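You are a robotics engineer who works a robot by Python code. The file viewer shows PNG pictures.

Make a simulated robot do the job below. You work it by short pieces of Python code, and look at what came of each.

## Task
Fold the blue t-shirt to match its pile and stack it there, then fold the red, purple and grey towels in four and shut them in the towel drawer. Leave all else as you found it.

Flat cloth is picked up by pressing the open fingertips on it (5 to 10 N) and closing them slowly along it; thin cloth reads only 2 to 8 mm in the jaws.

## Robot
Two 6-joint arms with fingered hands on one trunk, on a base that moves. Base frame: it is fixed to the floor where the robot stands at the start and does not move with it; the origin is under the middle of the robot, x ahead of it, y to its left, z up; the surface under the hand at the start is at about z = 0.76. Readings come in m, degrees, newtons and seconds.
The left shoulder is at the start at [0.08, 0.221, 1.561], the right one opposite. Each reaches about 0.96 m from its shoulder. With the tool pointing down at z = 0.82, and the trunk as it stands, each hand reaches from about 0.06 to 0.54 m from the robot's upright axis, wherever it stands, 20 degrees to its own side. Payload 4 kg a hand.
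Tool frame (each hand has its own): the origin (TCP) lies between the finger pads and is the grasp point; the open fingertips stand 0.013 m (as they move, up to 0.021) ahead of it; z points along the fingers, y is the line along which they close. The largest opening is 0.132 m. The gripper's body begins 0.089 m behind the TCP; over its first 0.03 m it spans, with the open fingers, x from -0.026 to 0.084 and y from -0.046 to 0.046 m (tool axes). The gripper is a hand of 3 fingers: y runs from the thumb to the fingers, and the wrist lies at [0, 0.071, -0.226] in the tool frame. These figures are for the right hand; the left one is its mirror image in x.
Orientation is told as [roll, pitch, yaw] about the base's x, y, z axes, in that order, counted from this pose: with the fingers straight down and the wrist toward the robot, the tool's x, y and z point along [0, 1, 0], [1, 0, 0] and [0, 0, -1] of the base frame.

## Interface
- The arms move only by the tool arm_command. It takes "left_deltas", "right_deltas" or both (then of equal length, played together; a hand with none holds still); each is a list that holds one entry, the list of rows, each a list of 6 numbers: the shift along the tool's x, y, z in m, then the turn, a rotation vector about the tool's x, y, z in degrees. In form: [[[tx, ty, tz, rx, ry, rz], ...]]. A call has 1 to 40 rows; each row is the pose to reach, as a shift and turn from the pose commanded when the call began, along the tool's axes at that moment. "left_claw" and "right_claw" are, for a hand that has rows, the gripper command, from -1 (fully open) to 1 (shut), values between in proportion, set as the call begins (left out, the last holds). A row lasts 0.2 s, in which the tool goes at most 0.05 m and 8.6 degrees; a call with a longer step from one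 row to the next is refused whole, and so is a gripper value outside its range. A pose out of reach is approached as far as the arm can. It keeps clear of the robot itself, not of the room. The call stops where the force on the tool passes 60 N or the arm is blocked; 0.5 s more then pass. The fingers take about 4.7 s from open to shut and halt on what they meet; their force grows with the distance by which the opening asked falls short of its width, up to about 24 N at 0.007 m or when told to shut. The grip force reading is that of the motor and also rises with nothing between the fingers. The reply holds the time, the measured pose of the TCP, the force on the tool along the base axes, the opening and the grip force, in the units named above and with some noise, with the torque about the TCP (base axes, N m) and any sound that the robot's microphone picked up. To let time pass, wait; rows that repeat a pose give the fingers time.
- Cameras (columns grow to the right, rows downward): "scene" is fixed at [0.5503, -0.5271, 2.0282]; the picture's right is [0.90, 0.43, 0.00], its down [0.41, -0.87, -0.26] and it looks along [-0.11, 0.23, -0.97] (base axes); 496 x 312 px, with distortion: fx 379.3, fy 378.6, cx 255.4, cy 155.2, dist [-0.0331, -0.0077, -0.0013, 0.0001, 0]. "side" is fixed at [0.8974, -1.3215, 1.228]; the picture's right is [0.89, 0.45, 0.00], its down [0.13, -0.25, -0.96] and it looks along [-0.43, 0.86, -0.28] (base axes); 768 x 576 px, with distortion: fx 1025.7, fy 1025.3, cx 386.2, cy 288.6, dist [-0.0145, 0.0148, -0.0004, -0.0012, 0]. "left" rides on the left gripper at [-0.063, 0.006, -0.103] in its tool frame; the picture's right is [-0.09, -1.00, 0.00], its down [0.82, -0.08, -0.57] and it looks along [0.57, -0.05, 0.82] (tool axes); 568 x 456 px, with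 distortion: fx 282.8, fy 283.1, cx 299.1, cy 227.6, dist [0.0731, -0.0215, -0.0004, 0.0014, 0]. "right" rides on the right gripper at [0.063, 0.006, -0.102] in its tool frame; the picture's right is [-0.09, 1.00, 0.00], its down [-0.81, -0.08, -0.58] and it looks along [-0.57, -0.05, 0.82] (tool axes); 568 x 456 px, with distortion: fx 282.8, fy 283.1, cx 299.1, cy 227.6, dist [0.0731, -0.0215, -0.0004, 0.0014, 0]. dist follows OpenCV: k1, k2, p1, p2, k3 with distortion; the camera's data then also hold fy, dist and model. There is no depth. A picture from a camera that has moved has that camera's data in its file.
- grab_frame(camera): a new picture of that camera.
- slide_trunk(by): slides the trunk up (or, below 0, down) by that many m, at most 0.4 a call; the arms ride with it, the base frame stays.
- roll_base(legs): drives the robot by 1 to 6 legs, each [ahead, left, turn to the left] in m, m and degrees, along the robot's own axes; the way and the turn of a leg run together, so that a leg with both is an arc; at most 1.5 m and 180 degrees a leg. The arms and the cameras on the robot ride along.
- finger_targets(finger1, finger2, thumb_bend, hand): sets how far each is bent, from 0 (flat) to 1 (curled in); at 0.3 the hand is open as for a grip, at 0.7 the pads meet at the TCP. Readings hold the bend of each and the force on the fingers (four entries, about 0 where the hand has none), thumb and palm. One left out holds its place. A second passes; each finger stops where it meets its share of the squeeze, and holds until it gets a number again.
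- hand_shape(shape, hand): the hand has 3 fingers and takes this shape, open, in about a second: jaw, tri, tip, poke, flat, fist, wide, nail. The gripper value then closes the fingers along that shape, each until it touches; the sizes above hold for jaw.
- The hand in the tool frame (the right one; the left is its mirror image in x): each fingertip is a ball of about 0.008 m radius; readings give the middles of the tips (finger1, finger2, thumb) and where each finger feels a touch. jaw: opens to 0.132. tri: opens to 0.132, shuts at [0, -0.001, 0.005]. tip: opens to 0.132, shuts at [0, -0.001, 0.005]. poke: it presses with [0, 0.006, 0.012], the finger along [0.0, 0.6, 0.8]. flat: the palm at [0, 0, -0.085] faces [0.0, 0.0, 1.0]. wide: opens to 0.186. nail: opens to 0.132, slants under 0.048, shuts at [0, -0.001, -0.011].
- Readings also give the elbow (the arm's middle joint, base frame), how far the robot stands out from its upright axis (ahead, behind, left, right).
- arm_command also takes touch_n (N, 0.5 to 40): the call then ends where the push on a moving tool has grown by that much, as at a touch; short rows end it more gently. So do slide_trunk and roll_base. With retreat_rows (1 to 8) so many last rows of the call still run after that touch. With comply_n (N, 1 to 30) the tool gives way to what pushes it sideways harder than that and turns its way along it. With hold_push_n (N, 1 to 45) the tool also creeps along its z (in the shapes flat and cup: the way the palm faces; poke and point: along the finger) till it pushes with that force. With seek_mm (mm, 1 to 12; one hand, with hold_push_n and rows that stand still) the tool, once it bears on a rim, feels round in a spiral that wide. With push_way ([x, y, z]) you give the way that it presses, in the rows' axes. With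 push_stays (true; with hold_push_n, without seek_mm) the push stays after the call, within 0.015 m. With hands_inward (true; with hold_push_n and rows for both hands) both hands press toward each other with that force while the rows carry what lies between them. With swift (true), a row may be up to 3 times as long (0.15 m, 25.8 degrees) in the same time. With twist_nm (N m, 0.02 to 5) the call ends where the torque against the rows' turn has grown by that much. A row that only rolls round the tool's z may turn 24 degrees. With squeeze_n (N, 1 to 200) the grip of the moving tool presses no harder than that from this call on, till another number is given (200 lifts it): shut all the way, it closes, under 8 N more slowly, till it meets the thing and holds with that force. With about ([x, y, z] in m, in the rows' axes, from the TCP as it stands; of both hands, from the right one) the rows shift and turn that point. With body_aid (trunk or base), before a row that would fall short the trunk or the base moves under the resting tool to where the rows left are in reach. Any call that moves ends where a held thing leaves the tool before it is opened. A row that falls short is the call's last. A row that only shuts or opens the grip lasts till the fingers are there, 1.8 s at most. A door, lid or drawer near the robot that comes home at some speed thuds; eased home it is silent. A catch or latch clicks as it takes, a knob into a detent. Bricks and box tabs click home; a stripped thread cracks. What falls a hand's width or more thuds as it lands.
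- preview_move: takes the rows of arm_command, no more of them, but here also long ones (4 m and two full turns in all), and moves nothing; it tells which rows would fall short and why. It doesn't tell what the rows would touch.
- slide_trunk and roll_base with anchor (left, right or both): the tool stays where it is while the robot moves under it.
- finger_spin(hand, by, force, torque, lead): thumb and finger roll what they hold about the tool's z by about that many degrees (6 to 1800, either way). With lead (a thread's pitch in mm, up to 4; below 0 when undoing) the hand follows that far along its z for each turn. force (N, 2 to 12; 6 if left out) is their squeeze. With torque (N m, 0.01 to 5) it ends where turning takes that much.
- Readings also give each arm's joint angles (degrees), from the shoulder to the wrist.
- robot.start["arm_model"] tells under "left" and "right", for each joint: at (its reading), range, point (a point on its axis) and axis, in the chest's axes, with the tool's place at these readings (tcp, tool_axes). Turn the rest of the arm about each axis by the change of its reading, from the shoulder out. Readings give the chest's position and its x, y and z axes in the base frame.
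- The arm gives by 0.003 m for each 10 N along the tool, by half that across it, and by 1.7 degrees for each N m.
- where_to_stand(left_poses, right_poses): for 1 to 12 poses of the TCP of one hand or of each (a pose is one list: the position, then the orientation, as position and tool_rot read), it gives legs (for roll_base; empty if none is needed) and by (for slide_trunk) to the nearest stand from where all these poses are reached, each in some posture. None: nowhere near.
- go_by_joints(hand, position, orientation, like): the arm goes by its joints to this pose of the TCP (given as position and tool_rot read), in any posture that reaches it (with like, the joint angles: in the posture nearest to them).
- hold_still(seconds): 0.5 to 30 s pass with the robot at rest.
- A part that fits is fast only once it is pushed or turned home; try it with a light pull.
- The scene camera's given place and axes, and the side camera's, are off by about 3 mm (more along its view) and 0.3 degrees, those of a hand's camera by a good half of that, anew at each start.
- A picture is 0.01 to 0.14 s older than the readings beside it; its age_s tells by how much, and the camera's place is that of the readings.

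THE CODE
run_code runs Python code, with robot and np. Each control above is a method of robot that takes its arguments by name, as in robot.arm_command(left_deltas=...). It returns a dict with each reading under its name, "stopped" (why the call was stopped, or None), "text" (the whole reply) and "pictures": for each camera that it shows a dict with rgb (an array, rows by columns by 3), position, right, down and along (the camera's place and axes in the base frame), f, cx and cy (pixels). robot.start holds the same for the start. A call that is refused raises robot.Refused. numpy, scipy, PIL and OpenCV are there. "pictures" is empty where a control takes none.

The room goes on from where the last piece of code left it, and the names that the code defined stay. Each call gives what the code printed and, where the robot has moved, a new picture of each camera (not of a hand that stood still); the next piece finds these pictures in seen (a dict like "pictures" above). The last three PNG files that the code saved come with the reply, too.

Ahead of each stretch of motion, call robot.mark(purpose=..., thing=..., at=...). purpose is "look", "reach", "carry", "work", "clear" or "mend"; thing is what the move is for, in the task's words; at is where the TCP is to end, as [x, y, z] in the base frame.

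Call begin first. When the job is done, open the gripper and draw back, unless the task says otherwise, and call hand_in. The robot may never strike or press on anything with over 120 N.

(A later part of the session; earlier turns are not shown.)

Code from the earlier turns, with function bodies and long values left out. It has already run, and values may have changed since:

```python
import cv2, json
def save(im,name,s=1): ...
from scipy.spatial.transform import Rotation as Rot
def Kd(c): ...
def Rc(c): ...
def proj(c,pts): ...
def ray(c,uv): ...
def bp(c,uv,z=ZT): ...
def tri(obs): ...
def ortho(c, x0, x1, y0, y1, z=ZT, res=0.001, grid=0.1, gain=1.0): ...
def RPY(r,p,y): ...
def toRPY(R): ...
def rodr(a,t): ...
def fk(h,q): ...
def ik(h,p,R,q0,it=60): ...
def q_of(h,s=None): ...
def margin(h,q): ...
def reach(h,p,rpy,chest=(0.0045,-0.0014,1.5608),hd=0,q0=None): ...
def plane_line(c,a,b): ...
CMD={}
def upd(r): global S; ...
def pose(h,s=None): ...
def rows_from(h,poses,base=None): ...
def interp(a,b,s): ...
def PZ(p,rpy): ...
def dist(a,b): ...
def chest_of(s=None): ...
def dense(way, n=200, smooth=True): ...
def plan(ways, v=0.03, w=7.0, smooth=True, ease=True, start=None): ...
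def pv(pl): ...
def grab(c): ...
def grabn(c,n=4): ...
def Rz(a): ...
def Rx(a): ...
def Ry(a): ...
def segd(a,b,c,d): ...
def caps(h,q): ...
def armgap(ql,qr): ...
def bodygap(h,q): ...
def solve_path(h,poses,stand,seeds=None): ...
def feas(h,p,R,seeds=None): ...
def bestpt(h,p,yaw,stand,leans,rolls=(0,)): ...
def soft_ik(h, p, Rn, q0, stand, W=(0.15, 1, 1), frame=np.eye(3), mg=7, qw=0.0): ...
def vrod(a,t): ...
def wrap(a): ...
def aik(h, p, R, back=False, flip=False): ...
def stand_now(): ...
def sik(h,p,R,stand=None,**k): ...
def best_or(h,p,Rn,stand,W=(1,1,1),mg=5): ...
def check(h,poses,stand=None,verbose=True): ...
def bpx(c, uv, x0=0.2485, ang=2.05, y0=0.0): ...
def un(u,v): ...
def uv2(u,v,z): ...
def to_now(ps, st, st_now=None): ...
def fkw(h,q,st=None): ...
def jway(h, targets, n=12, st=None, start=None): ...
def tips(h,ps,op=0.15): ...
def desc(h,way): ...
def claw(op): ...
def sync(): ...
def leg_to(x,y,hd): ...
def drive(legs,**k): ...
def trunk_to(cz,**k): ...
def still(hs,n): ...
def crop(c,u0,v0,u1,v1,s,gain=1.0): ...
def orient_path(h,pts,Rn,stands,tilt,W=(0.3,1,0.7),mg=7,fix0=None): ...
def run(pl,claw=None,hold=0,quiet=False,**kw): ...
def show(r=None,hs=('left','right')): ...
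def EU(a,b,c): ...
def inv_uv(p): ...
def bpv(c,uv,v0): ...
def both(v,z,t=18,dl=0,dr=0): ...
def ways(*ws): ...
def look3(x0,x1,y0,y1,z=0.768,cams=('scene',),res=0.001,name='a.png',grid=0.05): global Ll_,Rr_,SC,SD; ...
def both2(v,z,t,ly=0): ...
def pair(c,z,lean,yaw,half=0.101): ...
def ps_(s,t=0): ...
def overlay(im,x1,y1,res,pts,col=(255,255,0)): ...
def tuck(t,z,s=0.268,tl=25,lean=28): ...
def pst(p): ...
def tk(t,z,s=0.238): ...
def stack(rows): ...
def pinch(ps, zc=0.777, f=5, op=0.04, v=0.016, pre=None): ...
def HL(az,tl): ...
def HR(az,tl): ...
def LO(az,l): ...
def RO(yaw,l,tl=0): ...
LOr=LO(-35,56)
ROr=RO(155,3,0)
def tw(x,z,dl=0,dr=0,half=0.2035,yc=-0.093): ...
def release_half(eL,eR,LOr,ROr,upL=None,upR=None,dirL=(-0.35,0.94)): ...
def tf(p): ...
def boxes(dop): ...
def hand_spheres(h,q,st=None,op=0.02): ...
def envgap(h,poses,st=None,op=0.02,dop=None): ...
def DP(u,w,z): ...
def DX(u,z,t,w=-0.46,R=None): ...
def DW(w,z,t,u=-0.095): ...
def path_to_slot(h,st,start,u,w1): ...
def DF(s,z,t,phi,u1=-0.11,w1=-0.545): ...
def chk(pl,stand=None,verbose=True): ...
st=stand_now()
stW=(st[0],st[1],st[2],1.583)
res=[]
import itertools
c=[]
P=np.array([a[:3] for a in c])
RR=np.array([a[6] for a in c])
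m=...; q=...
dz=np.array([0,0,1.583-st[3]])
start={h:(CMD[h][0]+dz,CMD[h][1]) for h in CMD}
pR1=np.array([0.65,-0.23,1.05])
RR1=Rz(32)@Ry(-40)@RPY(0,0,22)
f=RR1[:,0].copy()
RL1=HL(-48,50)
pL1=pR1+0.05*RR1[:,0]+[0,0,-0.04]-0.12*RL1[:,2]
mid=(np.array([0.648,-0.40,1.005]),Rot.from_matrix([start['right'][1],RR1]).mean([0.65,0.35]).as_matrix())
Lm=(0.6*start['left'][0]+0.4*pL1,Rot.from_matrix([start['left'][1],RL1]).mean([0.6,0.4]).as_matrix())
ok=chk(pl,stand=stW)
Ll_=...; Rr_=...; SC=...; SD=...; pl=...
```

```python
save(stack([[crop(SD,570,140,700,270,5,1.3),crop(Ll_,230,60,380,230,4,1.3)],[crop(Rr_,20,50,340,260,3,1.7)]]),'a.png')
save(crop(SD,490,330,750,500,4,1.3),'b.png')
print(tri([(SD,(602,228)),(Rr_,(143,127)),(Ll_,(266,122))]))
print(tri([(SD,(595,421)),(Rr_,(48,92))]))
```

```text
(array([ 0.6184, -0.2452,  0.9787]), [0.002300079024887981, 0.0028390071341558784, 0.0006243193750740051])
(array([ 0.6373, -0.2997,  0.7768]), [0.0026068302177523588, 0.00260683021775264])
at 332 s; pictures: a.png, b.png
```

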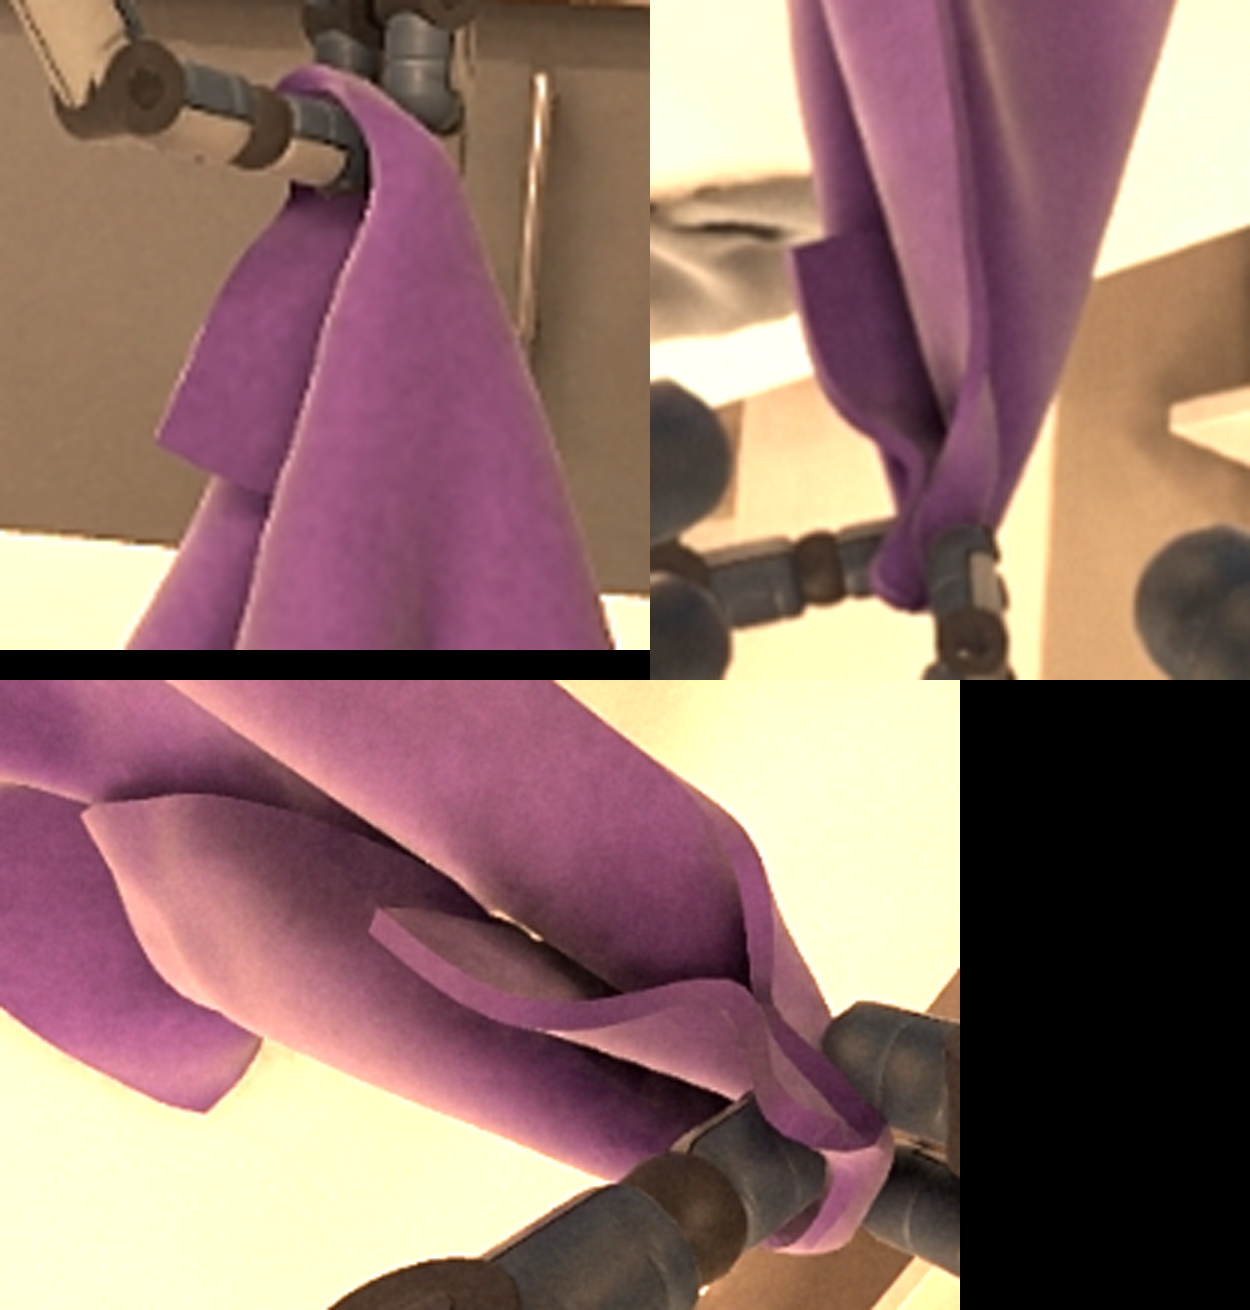

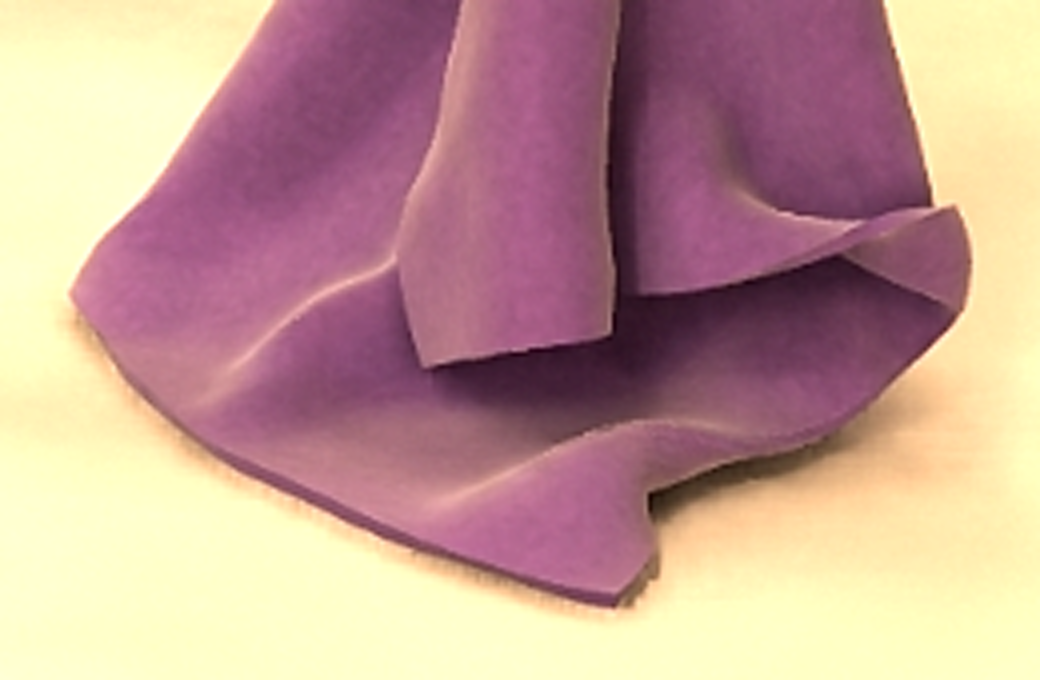

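```python
def curve3(c1,pts1,c2,poly2):
    # for each point in c1, the point of polyline poly2 (in c2) nearest its ray
    poly2=np.array(poly2,float); t=np.linspace(0,len(poly2)-1,200)
    D=np.stack([np.interp(t,np.arange(len(poly2)),poly2[:,k]) for k in (0,1)],1)
    out=[]
    for u in pts1:
        b=min((tri([(c1,u),(c2,d)]) for d in D),key=lambda a:sum(a[1])); out.append(b[0]); print(u,b[0].round(4),np.round(b[1],4))
    return np.array(out)
s_=lambda u,v:(570+u/5,140+v/5); l_=lambda u,v:(230+(u-650)/4,60+v/4); r_=lambda u,v:(20+u/3,50+(v-680)/3)
A,e=tri([(SD,s_(157,437)),(Ll_,l_(791,248)),(Rr_,r_(374,920))]); print(A,e)
E1=curve3(SD,[s_(185,370),s_(215,300),s_(245,255),s_(290,205)],Ll_,[l_(791,248),l_(800,320),l_(815,375),l_(845,415),l_(880,445),l_(905,480),l_(900,520)])
E1b=curve3(SD,[s_(185,370),s_(215,300),s_(245,255),s_(290,205)],Rr_,[r_(374,920),r_(440,975),r_(520,1012),r_(600,1012),r_(680,995),r_(740,990)])
E2=curve3(Ll_,[l_(830,241),l_(880,232)],Rr_,[r_(374,912),r_(440,915),r_(500,922),r_(560,945),r_(620,992)])
print(tri([(SD,s_(215,472)),(Ll_,l_(835,240))]),tri([(SD,s_(270,497)),(Ll_,l_(880,232))]))
print('cams',Ll_['position'],Rr_['position'])
print(bp(SD,[(645,481),(508,403),(595,421)],0.765))
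print(tri([(SD,(595,421)),(SC,(310,203))]))
```

```text
[ 0.6184 -0.2458  0.9793] [0.001910769139699183, 0.00016583381250433228, 0.00195219350606965]
(607.0, 214.0) [ 0.6261 -0.2484  0.9962] [0. 0.]
(613.0, 200.0) [ 0.6299 -0.2416  1.0106] [0. 0.]
(619.0, 191.0) [ 0.6337 -0.2332  1.0193] [0. 0.]
(628.0, 181.0) [ 0.6416 -0.2281  1.0301] [0. 0.]
(607.0, 214.0) [ 0.6251 -0.2448  0.9953] [0. 0.]
(613.0, 200.0) [ 0.629  -0.2379  1.0098] [0. 0.]
(619.0, 191.0) [ 0.6326 -0.2288  1.0184] [0. 0.]
(628.0, 181.0) [ 0.6383 -0.2186  1.0274] [0.0013 0.0013]
(275.0, 120.25) [ 0.6253 -0.2407  0.9763] [0. 0.]
(287.5, 118.0) [ 0.6367 -0.237   0.9708] [0. 0.]
(array([ 0.6321, -0.2457,  0.973 ]), [0.0013089084959536834, 0.0013089084959534147]) (array([ 0.6435, -0.2427,  0.9678]), [0.0016346225217190584, 0.0016346225217192015])
cams [ 0.4687 -0.0457  1.0923] [ 0.5498 -0.2198  1.1169]
[[ 0.7166 -0.3924  0.765 ]
 [ 0.5276 -0.2654  0.765 ]
 [ 0.6327 -0.2711  0.765 ]]
(array([ 0.6399, -0.2957,  0.7761]), [0.0010303441094074764, 0.001030344109407421])
at 332 s; pictures: none, as the robot has not moved
```

```python
SC=grabn('scene',6); SD=grabn('side',4)
save(stack([[crop(SC,270,150,370,250,7,1.4),crop(SD,495,330,595,450,6,1.3)]]),'a.png')
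save(crop(Ll_,210,0,400,220,4,1.2),'b.png')
D,e=tri([(SD,(508,403)),(SC,(284.5,180))]); print(D,e)
print(proj(Ll_,[D,0.7*D+0.3*pR1,0.5*D+0.5*pR1]),proj(Rr_,[D,0.7*D+0.3*pR1,0.5*D+0.5*pR1]))
```

```text
[ 0.5292 -0.259   0.763 ] [0.003635878945493677, 0.003635878945493717]
[[ 181.1752 -205.8246]
 [ 220.2436  -66.9008]
 [ 245.032    21.1455]] [[-10000.     -10000.    ]
 [   -36.5427    -24.3102]
 [    43.1019     32.3249]]
at 332 s; pictures: a.png, b.png
```

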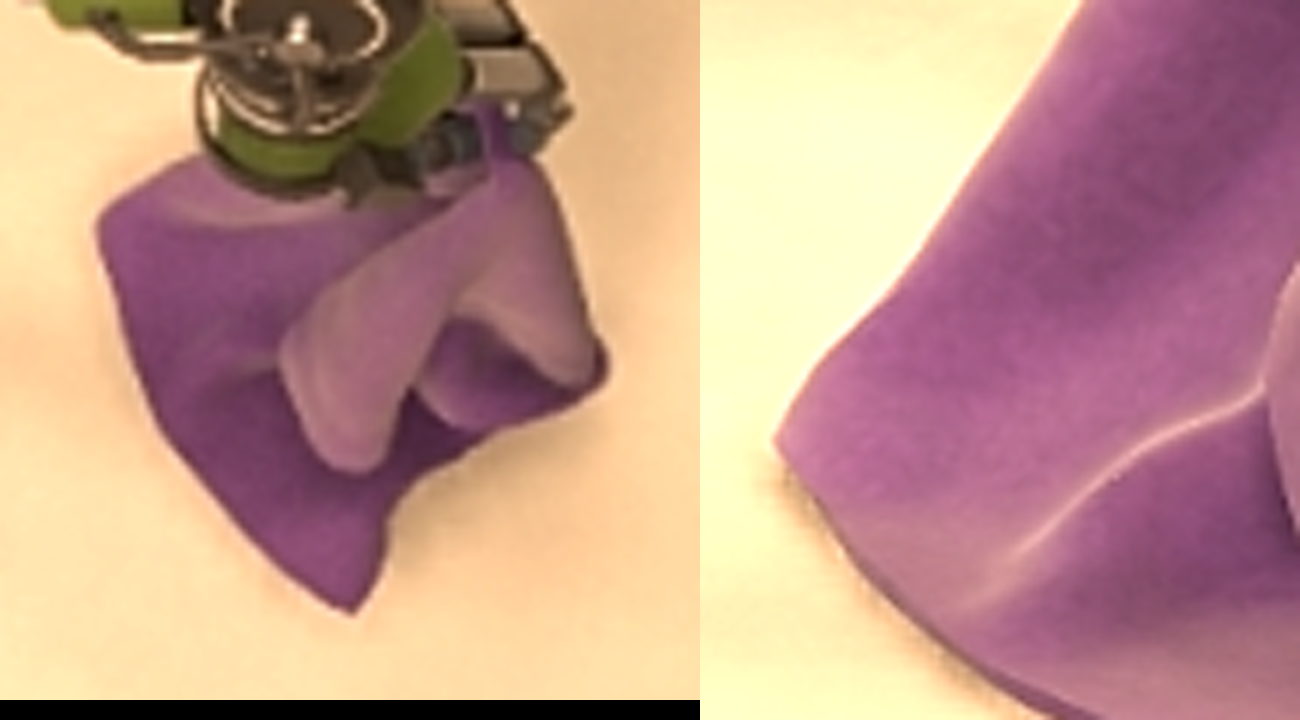

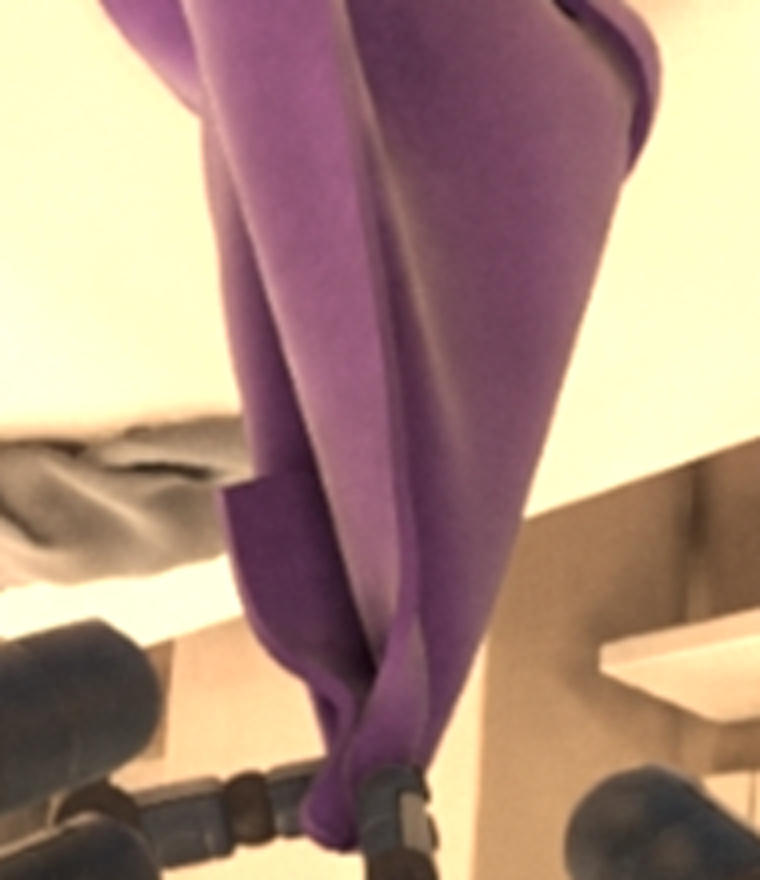

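```python
diag=np.array([0.83,0.30,0.37]); diag/=np.linalg.norm(diag)
qr=q_of('right'); Cr,rr=hand_spheres('right',qr,None,0.0)
def hgap(ql,op=0.035,Cr=Cr,rr=rr):
    C,r_=hand_spheres('left',ql,None,op); d=np.linalg.norm(C[:,None]-Cr[None],axis=2)-r_[:,None]-rr[None]; return d.min()
for az in (-30,-20,-10,0,10,20):
    for tl in (55,65,75,85):
        R=HL(az,tl); p=A+0.022*diag-0.005*R[:,2]
        q,m=sik('left',np.array([p,p-0.05*R[:,2]]),np.array([R,R]))
        print(az,tl,m.round(0),q[0].round(0),'body %.3f %.3f'%(bodygap('left',q[0]),bodygap('left',q[1])),'gap %.3f %.3f'%(hgap(q[0]),hgap(q[1])))
# pleat position
P1=curve3(Ll_,[(308,120),(307,90),(303,50),(298,10)],Rr_,[r_(760,980),r_(750,880),r_(730,820),r_(650,750),r_(550,680),(140,0)])
P2=curve3(Ll_,[(290,130),(280,95),(268,55)],Rr_,[r_(620,985),r_(500,910),r_(330,790),r_(170,680),(20,15)])
```

```text
-30 55 [45. 40.] [-56.  -4.  85. -65. -70. -25.] body 0.114 0.108 gap -0.013 -0.002
-30 65 [48. 43.] [-58.  -5.  80. -75. -67.  -9.] body 0.111 0.105 gap 0.014 0.024
-30 75 [48. 43.] [-59.  -4.  72. -86. -67.   9.] body 0.109 0.101 gap 0.030 0.041
-30 85 [39. 41.] [-60.  -1.  62. -97. -70.  27.] body 0.108 0.099 gap 0.038 0.049
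-20 55 [33. 27.] [-60.   1.  80. -65. -82. -19.] body 0.108 0.101 gap -0.016 -0.012
-20 65 [35. 29.] [-62.   0.  75. -73. -80.  -4.] body 0.105 0.094 gap 0.010 0.017
-20 75 [35. 29.] [-63.   1.  67. -81. -80.  11.] body 0.102 0.089 gap 0.026 0.035
-20 85 [32. 27.] [-64.   5.  55. -90. -83.  27.] body 0.101 0.086 gap 0.034 0.043
-10 55 [23. 16.] [-62.   6.  74. -63. -92. -12.] body 0.105 0.095 gap -0.014 -0.035
-10 65 [24. 17.] [-64.   6.  68. -70. -91.   0.] body 0.100 0.088 gap 0.011 -0.005
-10 75 [24. 17.] [-66.   8.  59. -77. -91.  14.] body 0.097 0.082 gap 0.024 0.030
-10 85 [22. 16.] [-66.  12.  44. -83. -93.  30.] body 0.095 0.078 gap 0.031 0.038
0 55 [14.  7.] [ -63.   12.   66.  -60. -101.   -6.] body 0.103 0.092 gap -0.012 -0.045
0 65 [15.  8.] [ -65.   13.   59.  -66. -100.    6.] body 0.098 0.085 gap 0.015 -0.014
0 75 [15.  8.] [ -67.   16.   48.  -72. -100.   20.] body 0.094 0.079 gap 0.024 0.026
0 85 [3. 8.] [ -68.   24.   25.  -76. -101.   39.] body 0.098 0.076 gap 0.031 0.035
10 55 [ 7. -0.] [ -63.   19.   57.  -56. -108.    2.] body 0.106 0.092 gap -0.006 -0.033
10 65 [8. 1.] [ -65.   21.   47.  -61. -107.   14.] body 0.101 0.085 gap 0.005 -0.001
10 75 [7. 2.] [ -67.   27.   30.  -64. -106.   30.] body 0.104 0.080 gap 0.008 0.014
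10 85 [-16. -14.] [ -68.   33.   12.  -67. -106.   46.] body 0.112 0.087 gap 0.000 -0.001
20 55 [ 3. -5.] [ -62.   26.   45.  -50. -112.   12.] body 0.118 0.098 gap -0.029 -0.048
20 65 [ 5. -3.] [ -65.   32.   28.  -53. -110.   26.] body 0.121 0.094 gap -0.030 -0.031
20 75 [-16. -13.] [ -66.   38.   12.  -56. -109.   40.] body 0.127 0.106 gap -0.038 -0.047
20 85 [-24. -23.] [ -67.   36.   12.  -61. -113.   46.] body 0.119 0.097 gap -0.021 -0.024
(308, 120) [ 0.6268 -0.2007  0.9869] [0.0001 0.0001]
(307, 90) [ 0.6234 -0.201   0.9637] [0.0001 0.0001]
(303, 50) [ 0.6159 -0.2009  0.9356] [0.0002 0.0002]
(298, 10) [ 0.6105 -0.2011  0.9087] [0.002 0.002]
(290, 130) [ 0.6377 -0.2334  0.9827] [0.0001 0.0001]
(280, 95) [ 0.6258 -0.2368  0.9543] [0. 0.]
(268, 55) [ 0.6119 -0.2401  0.9242] [0. 0.]
at 332 s; pictures: none, as the robot has not moved
```

```python
RA=HL(-12,73); tipA=np.array([0.6345,-0.241,0.992]); gA=tipA-0.005*RA[:,2]
app=np.array([np.cos(np.radians(8)),np.sin(np.radians(8)),-0.1]); app/=np.linalg.norm(app)
preA=gA-0.05*app
mid=(np.array([0.555,-0.195,1.015]),HL(-28,66))
pl=plan({'left':[mid,(preA,RA)]},v=0.025)
ok=chk(pl); q,m=sik('left',np.array([p for p,R in pl['left']]),np.array([R for p,R in pl['left']]))
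gs=[round(hgap(x,0.044),3) for x in q]; print(gs,len(q),gA,preA)
print(envgap('left',pl['left']))
```

```text
left margin 18.4 (row 7/8) jump 14.9 body 0.08 worst q [-73.   3.  67. -74. -97.  10.] end [-73.   3.  67. -74. -97.  10.]
  arm gap 0.026 body 0.079 first step 7
[np.float64(0.044), np.float64(0.041), np.float64(0.045), np.float64(0.053), np.float64(0.052), np.float64(0.041), np.float64(0.032), np.float64(0.03)] 8 [ 0.6298 -0.24    0.9935] [ 0.5806 -0.2469  0.9984]
{'top': (0.185, 7), 'front': (0.459, 7), 'wallL': (0.248, 7), 'wallR': (0.722, 7), 'floor': (0.382, 7), 'pile': (0.393, 7)}
at 332 s; pictures: none, as the robot has not moved
```

```python
robot.mark(purpose='reach',thing='purple towel',at=gA.tolist())
run(pl,claw={'left':claw(0.03)})
SD=grabn('side',2); Rr_=grab('right'); Ll_=grab('left')
def ov(c,pts,im=None,col=(0,255,0)):
    im=np.array(c['rgb']) if im is None else im
    for u in proj(c,pts): cv2.circle(im,(int(round(u[0])),int(round(u[1]))),2,col,-1)
    return dict(c,rgb=im)
def tipc(h,ps,op): 
    p,R=ps; return np.array([p+R@v for v in ([0.012,0.008+op/2,0.005],[-0.012,0.008+op/2,0.005],[0,-0.009-op/2,0.004])])
T=np.vstack([tipc('left',(gA,RA),0.03),[tipA]])
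save(stack([[crop(ov(Ll_,T),170,60,430,330,3,1.3),crop(ov(SD,T),520,130,700,300,4,1.3)],[crop(ov(Rr_,T),0,20,340,270,3,1.7)]]),'a.png')
```

```text
t 334.2 stopped  base [0.1673, -0.141, 0.3] cz 1.5833
  left [0.5808, -0.2475, 0.9985] [72.8, 0.1, -101.9] F [0.6, -1.4, -0.2] T [0.02, -0.05, 0.18] open 0.0289 gf 0.1 q [-73, 3, 68, -74, -97, 10]
at 334 s; pictures: scene, left, side, a.png
```

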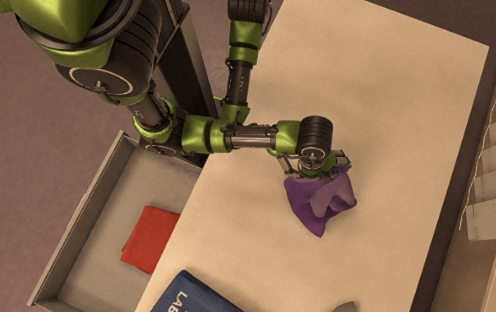

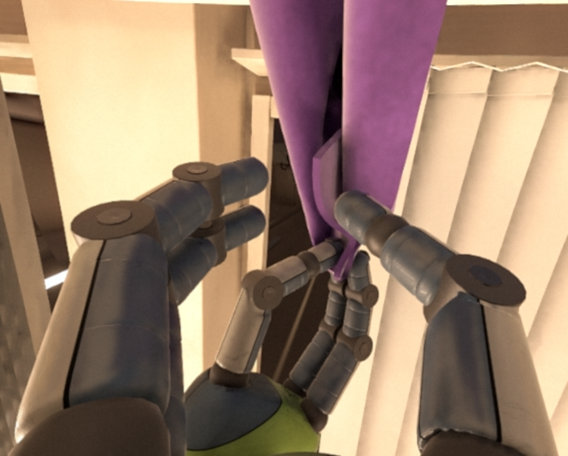

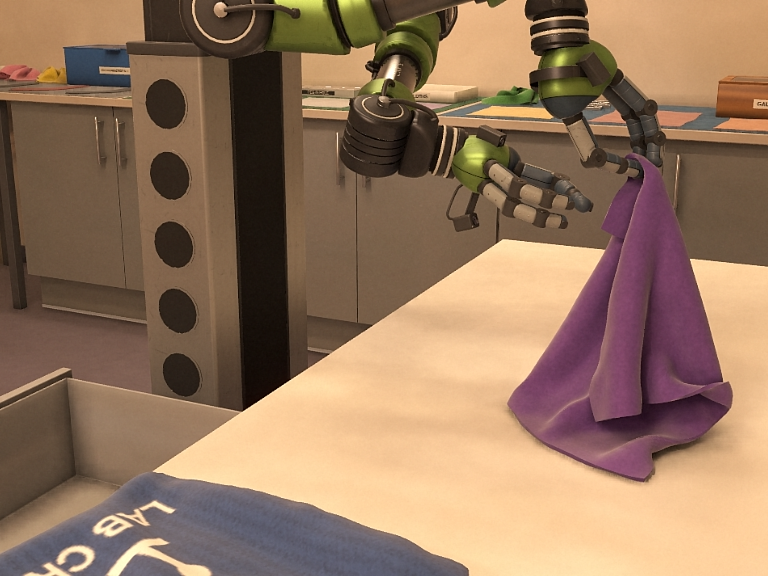

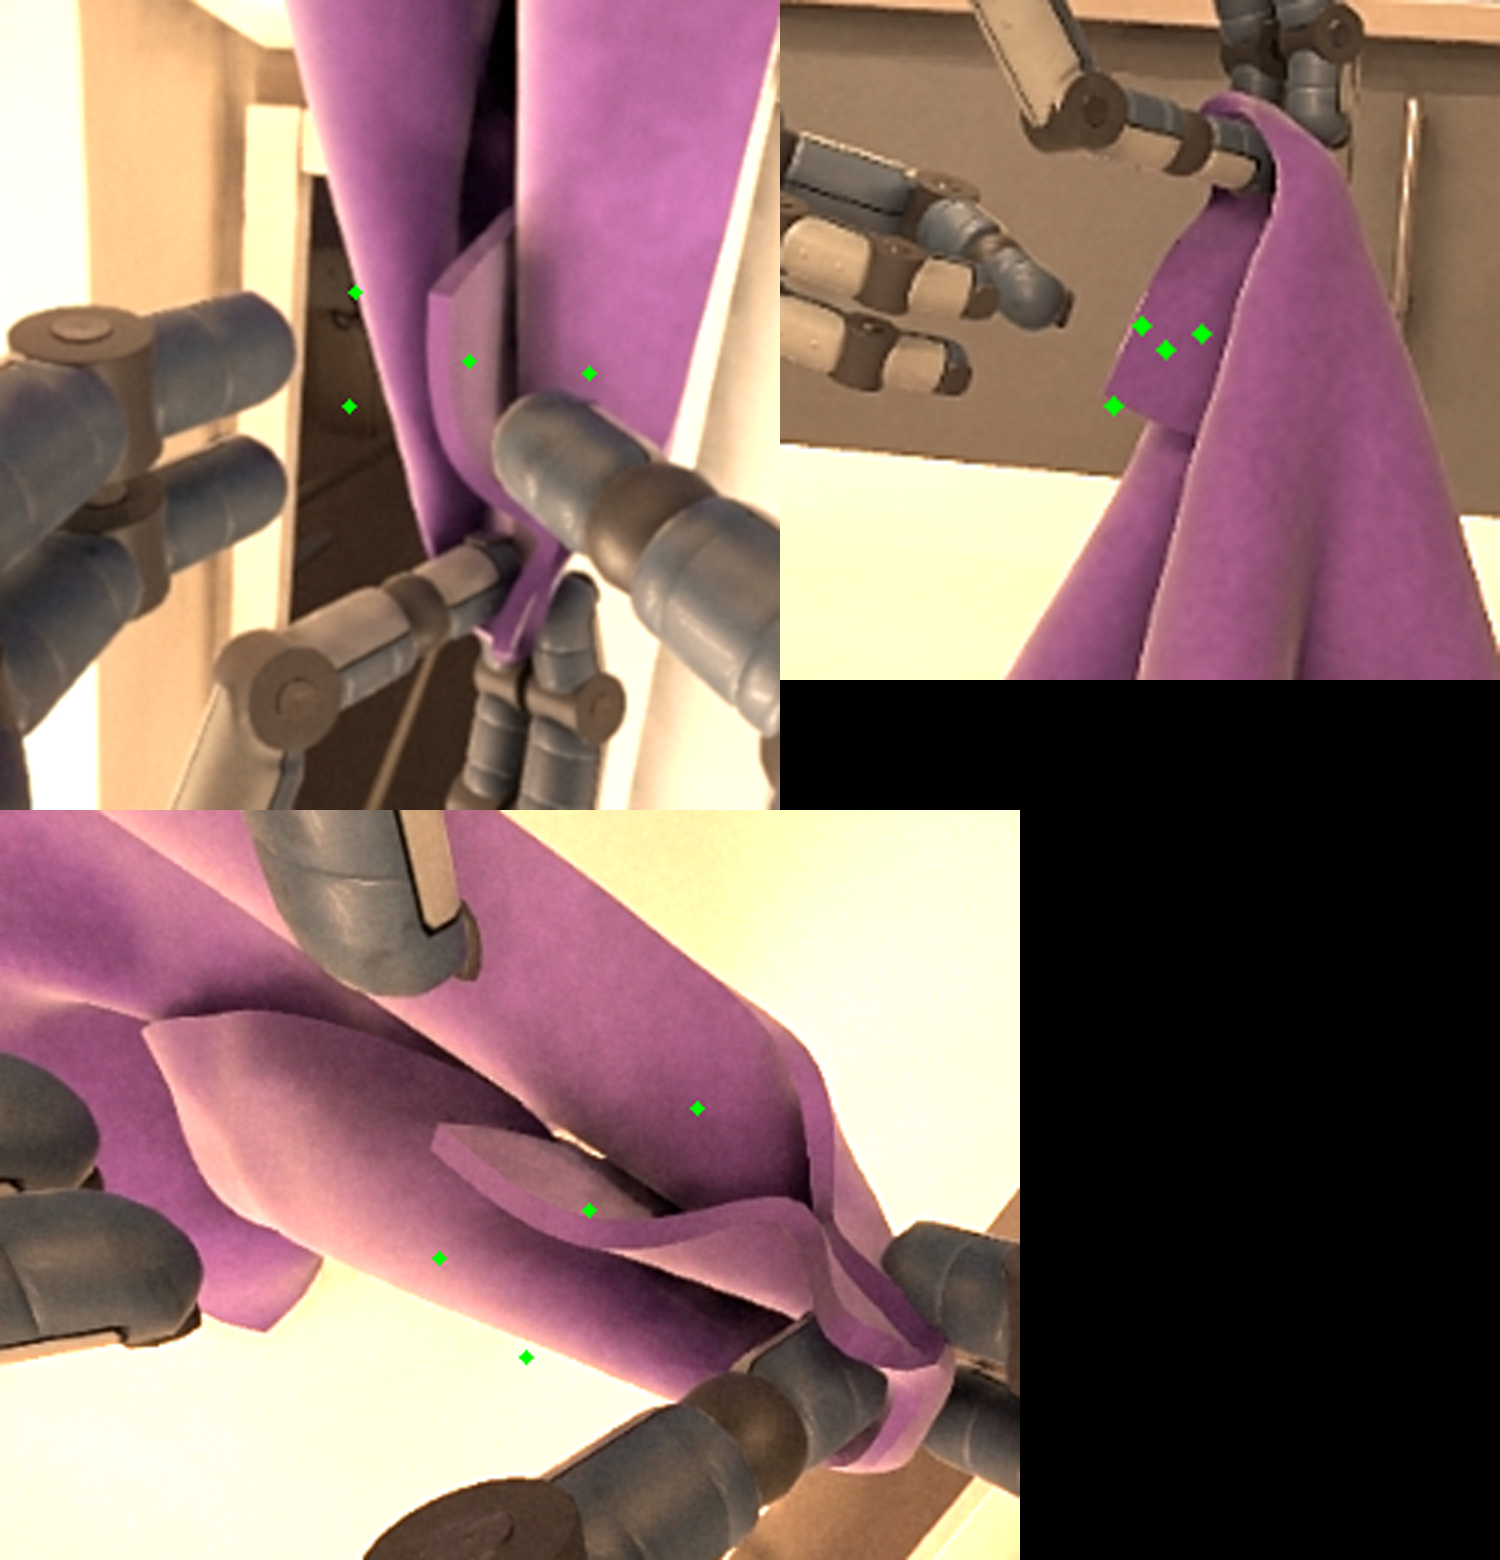

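```python
gA2=gA+0.006*RA[:,1]-0.001*RA[:,2]+[0,0,0.001]
robot.mark(purpose='reach',thing='purple towel',at=gA2.tolist())
pl=plan({'left':[(gA2,RA)]},v=0.016)
if chk(pl):
    run(pl,quiet=True)
    run(still(['left'],6),claw={'left':1})
    SD=grabn('side',2); Rr_=grab('right'); Ll_=grab('left')
    save(stack([[crop(Ll_,170,60,430,330,3,1.3),crop(SD,520,130,700,300,4,1.3)],[crop(Rr_,0,20,340,270,3,1.7)]]),'a.png')
```

```text
left margin 19.3 (row 0/5) jump 1.8 body 0.08 worst q [-72.   4.  67. -74. -96.  10.] end [-66.   6.  63. -76. -90.  10.]
  arm gap 0.003 body 0.082 first step 2
t 338.5 stopped  base [0.1673, -0.141, 0.3] cz 1.5833
  left [0.6282, -0.2468, 0.9949] [72.7, 0.1, -101.9] F [0.4, -1.3, -0.1] T [-0.01, -0.06, 0.18] open 0.0 gf 24.1 q [-67, 6, 64, -76, -91, 9]
at 339 s; pictures: scene, left, side, a.png
```

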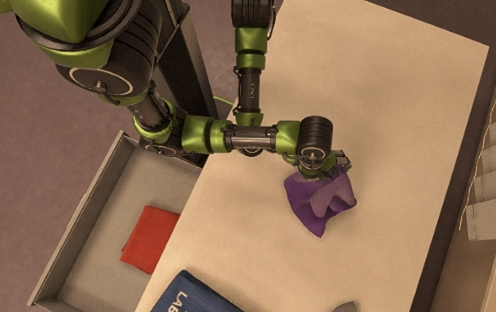

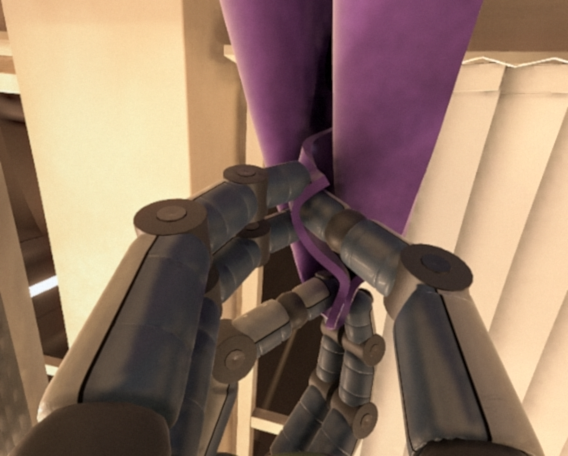

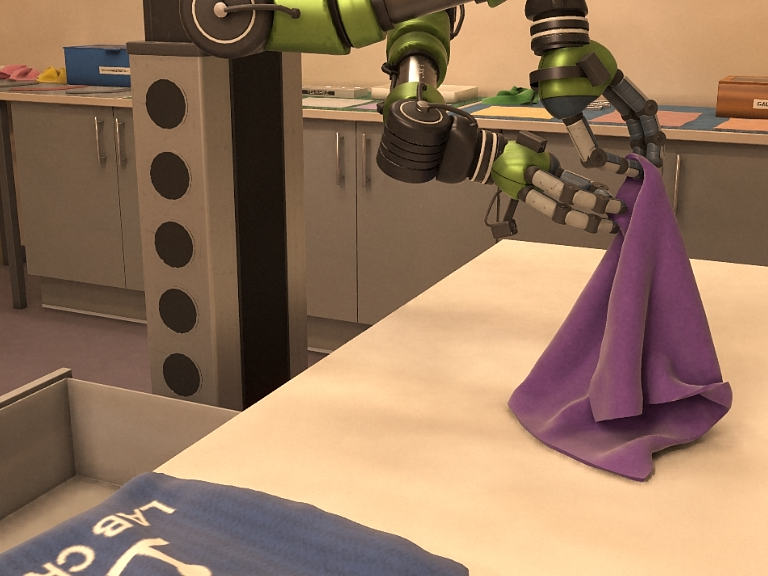

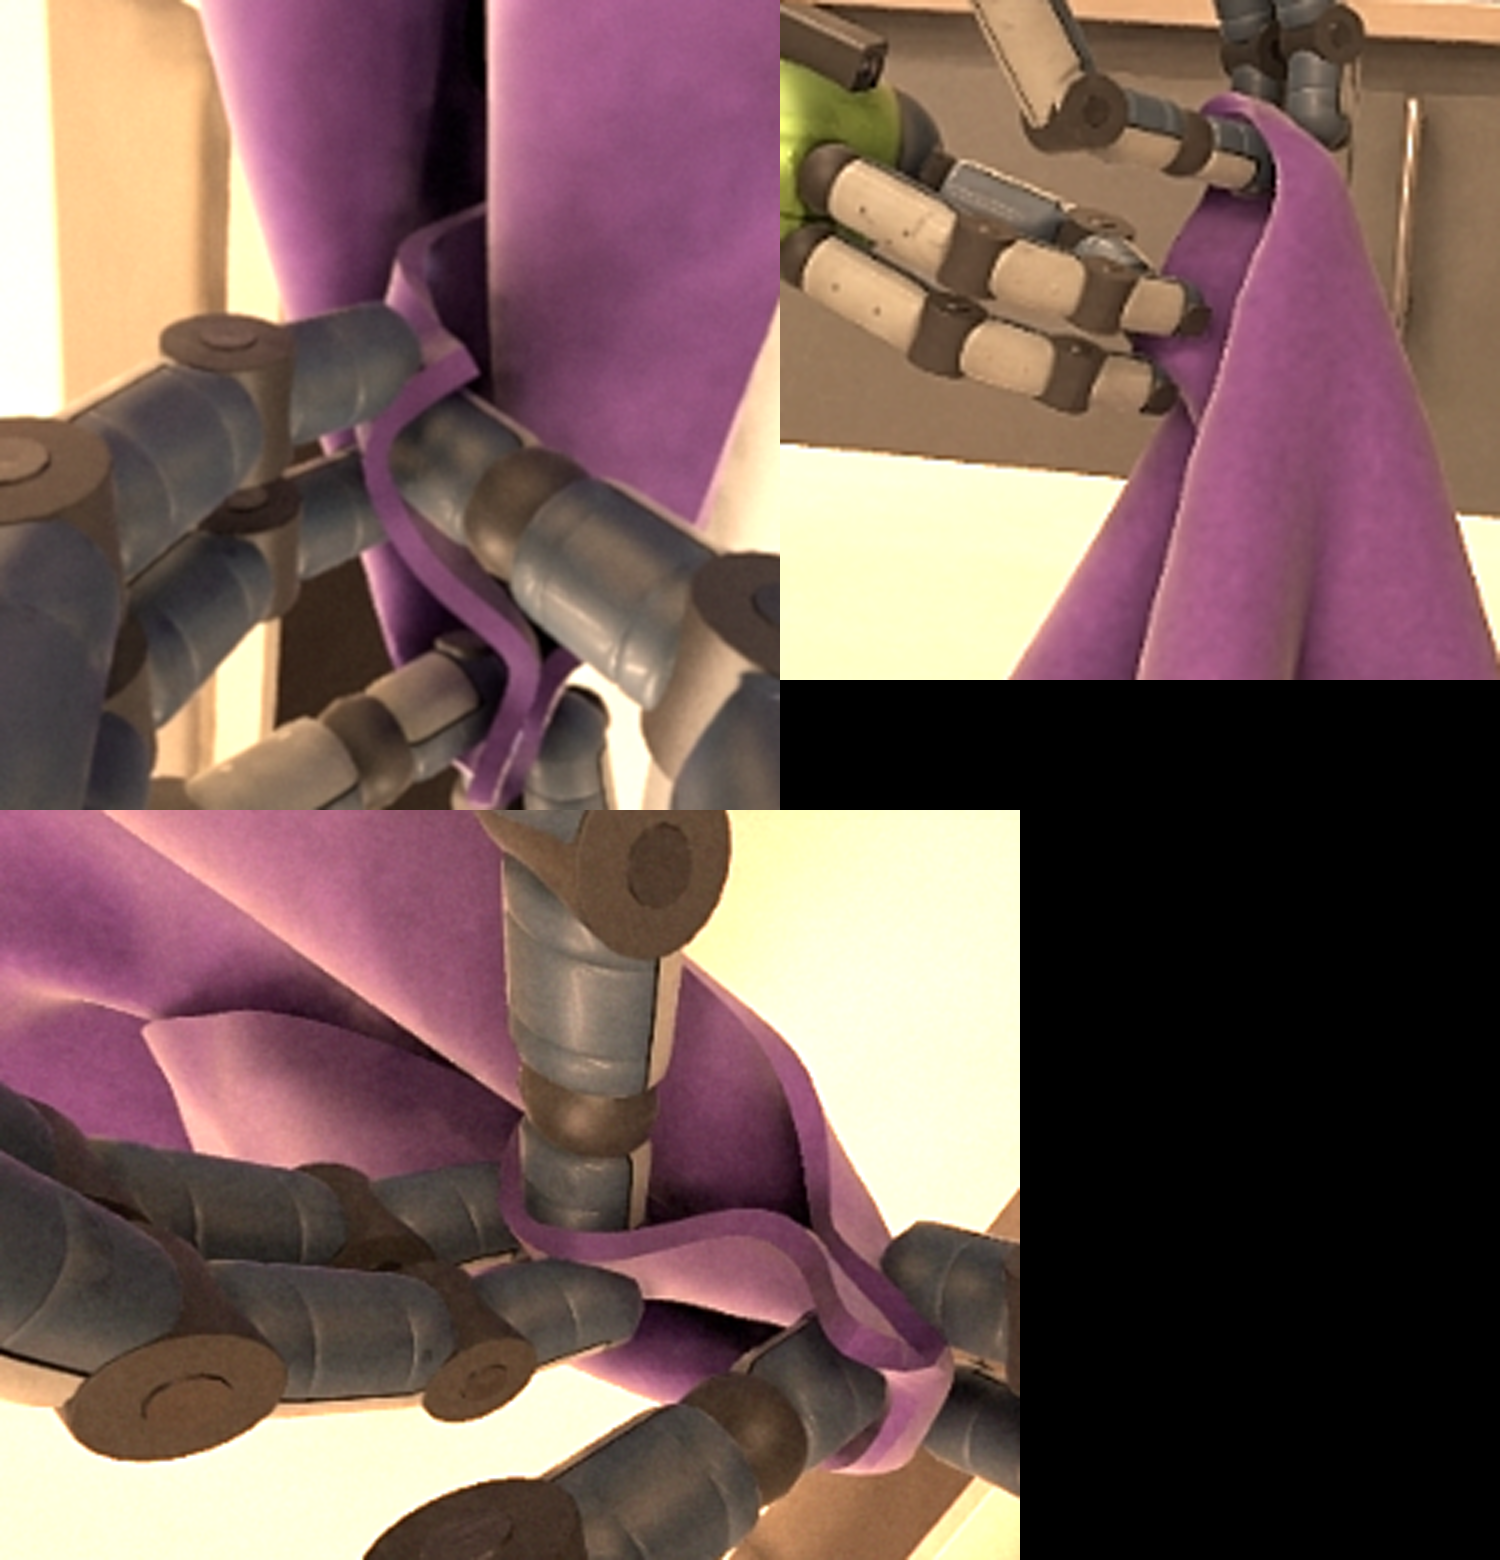

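```python
for x,y,z in [(0.62,-0.08,1.25),(0.68,-0.08,1.25),(0.68,-0.15,1.25),(0.68,0.0,1.25)]:
    print((x,y,z))
    for az in (-40,-55,-70):
        q,m=sik('left',[x,y,z],np.array([HL(az,t) for t in (25,35,45,55,65)])); print('  ',az,m.round(0),q[2].round(0),round(bodygap('left',q[2]),3))
for x,y in [(0.6,-0.3),(0.68,-0.3),(0.68,-0.2)]:
    print(x,y,[sik('right',[x,y,0.9],HR(az,38))[1].round(0)[0] for az in (10,30,50,70,90)])
print(toRPY(LOr),toRPY(ROr))
```

```text
(0.62, -0.08, 1.25)
   -40 [9. 5. 3. 3. 5.] [-29. -12. 144. -32. -83. -95.] 0.12
   -55 [7. 4. 3. 4. 6.] [ -18.  -12.  144.  -11.  -76. -113.] 0.112
   -70 [ 7.  6.  6.  7. 11.] [  -8.   -9.  141.   10.  -76. -132.] 0.114
(0.68, -0.08, 1.25)
   -40 [12. 13. 11. 10. 12.] [-23.  -4. 136. -27. -81. -99.] 0.129
   -55 [16. 13. 12. 12. 14.] [ -14.   -3.  135.   -8.  -76. -116.] 0.132
   -70 [17. 15. 15. 16. 19.] [  -7.   -0.  132.   12.  -76. -133.] 0.147
(0.68, -0.15, 1.25)
   -40 [10. 19. 16. 15. 16.] [-35.   1. 131. -36. -85. -91.] 0.132
   -55 [17. 18. 15. 15. 16.] [ -27.    0.  132.  -18.  -77. -107.] 0.137
   -70 [21. 19. 17. 18. 20.] [ -19.    2.  130.    1.  -75. -124.] 0.147
(0.68, 0.0, 1.25)
   -40 [13.  9.  8.  8. 10.] [  -7.   -7.  139.  -15.  -77. -110.] 0.12
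   -55 [13. 11. 10. 11. 14.] [   1.   -5.  137.    6.  -75. -128.] 0.13
   -70 [15. 14. 15. 17. 21.] [   8.   -0.  132.   24.  -79. -144.] 0.154
0.6 -0.3 [np.float64(47.0), np.float64(44.0), np.float64(44.0), np.float64(-1.0), np.float64(21.0)]
0.68 -0.3 [np.float64(55.0), np.float64(55.0), np.float64(52.0), np.float64(-6.0), np.float64(19.0)]
0.68 -0.2 [np.float64(43.0), np.float64(58.0), np.float64(58.0), np.float64(25.0), np.float64(5.0)]
[  0. -56. -35.] [ -1.2688   2.7187 154.9699]
at 339 s; pictures: none, as the robot has not moved
```

```python
def gap2(pl,opL=0.0,opR=0.045,st=None):
    out=[]
    QL=sik('left',np.array([p for p,R in pl['left']]),np.array([R for p,R in pl['left']]),st)[0]
    QR=sik('right',np.array([p for p,R in pl['right']]),np.array([R for p,R in pl['right']]),st)[0]
    for a,b in zip(QL,QR):
        C,r_=hand_spheres('left',a,st,opL); D_,s_=hand_spheres('right',b,st,opR)
        out.append(round(float((np.linalg.norm(C[:,None]-D_[None],axis=2)-r_[:,None]-s_[None]).min()),3))
    return out
def cat(*pls): return {h:sum([list(p[h]) for p in pls],[]) for h in pls[0]}
def mixR(a,b,t): return Rot.from_matrix([a,b]).mean([1-t,t]).as_matrix()
pL0,RL0=CMD['left']; pR0,RR0=CMD['right']
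back=-RR0[:,2]*0.6+np.array([-0.3,-0.4,0.1]); back/=np.linalg.norm(back); print(back)
rel={'right':[(pR0+back*d,RR0) for d in (0.0,0.001,0.004,0.012)],'left':[CMD['left']]*4}
pLu=np.array([0.68,-0.10,1.25]); RLu=HL(-60,32)
pRr=np.array([0.63,-0.37,0.95]); RRr=HR(40,38)
W=ways({'right':(pR0+back*0.055,RR0),'left':(pL0+[0.004,0.012,0.002],RL0)},
       {'right':(np.array([0.615,-0.35,1.07]),mixR(RR0,RRr,0.25)),'left':(np.array([0.655,-0.18,1.05]),mixR(RL0,RLu,0.3))},
       {'right':(pRr,RRr),'left':(pLu,RLu)})
pl=cat(rel,plan(W,v=0.03,start={h:rel[h][-1] for h in rel}))
print(chk(pl),len(pl['left']),gap2(pl))
```

```text
[-0.6057 -0.5838  0.5406]
right margin 11.1 (row 5/19) jump 8.8 body 0.05 worst q [ -14.  -13.  124.  -13. -104.  -38.] end [  11.  -21.  101.   -4.  -28. -124.]
left margin 15.4 (row 18/19) jump 13.8 body 0.10 worst q [ -20.    6.  132.  -13.  -89. -124.] end [ -20.    6.  132.  -13.  -89. -124.]
  arm gap 0.001 body 0.054 first step 1
True 19 [0.008, 0.009, 0.01, 0.013, 0.022, 0.023, 0.02, 0.043, 0.07, 0.089, 0.097, 0.104, 0.108, 0.127, 0.162, 0.197, 0.225, 0.255, 0.269]
at 339 s; pictures: none, as the robot has not moved
```

```python
robot.mark(purpose='carry',thing='purple towel',at=pLu.tolist())
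run(pl,claw={'right':claw(0.045)})
SC=grabn('scene',3); SD=grabn('side',2); Rr_=grab('right'); Ll_=grab('left')
```

```text
t 343.7 stopped  base [0.1673, -0.141, 0.3] cz 1.5833
  right [0.63, -0.3705, 0.9505] [-37.8, 0.1, 129.9] F [1.3, 1.8, 0.0] T [-0.23, 0.16, -0.13] open 0.046 gf 0.0 q [12, -21, 102, -5, -28, -124]
  left [0.6801, -0.1001, 1.2503] [32.0, -0.1, -149.7] F [1.3, -0.7, -0.5] T [0.06, 0.14, -0.05] open 0.0 gf 24.4 q [-20, 6, 132, -14, -90, -124]
at 344 s; pictures: scene, right, left, side
```

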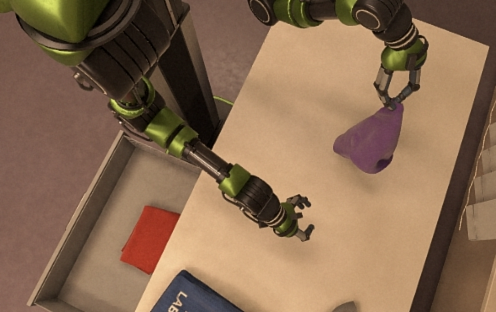

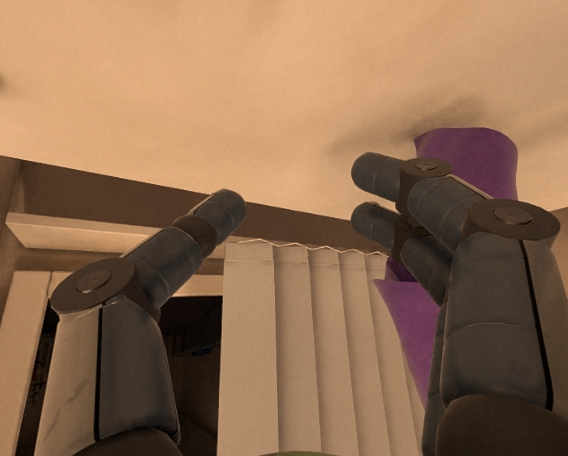

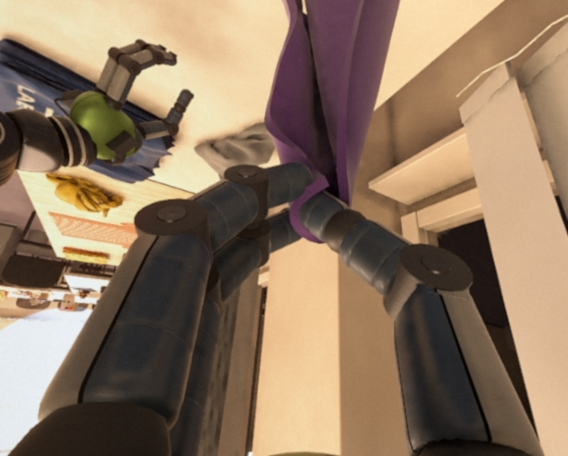

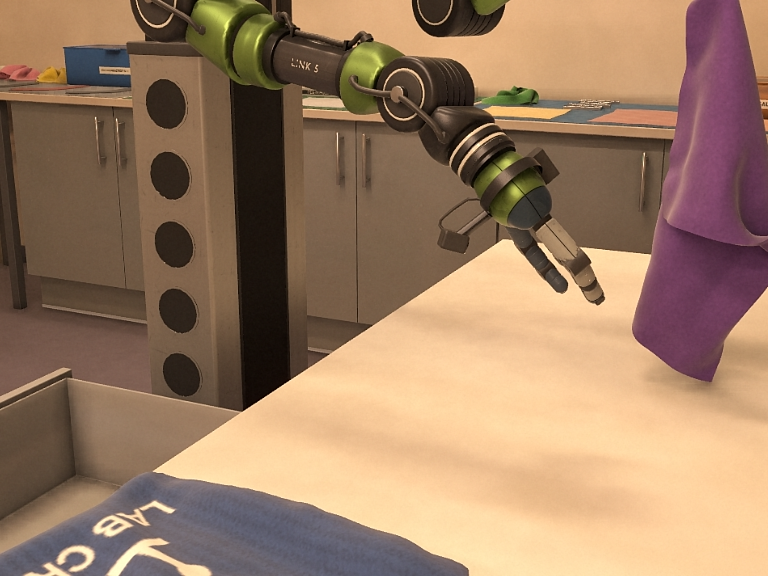

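```python
SC=grabn('scene',6); SD=grabn('side',4); Rr_=grabn('right',3); Ll_=grabn('left',3)
save(stack([[crop(SD,608,0,768,400,3,1.5),crop(SC,320,85,420,185,8,1.6)]]),'a.png')
save(stack([[crop(Rr_,350,100,550,450,3,1.8),crop(Ll_,240,0,420,260,4,1.7)]]),'b.png')
print(tri([(SD,(712,381)),(Rr_,(414,138))]))
```

```text
(array([ 0.7269, -0.0839,  0.7603]), [0.0035884289919595014, 0.0035884289919594966])
at 349 s; pictures: a.png, b.png
```

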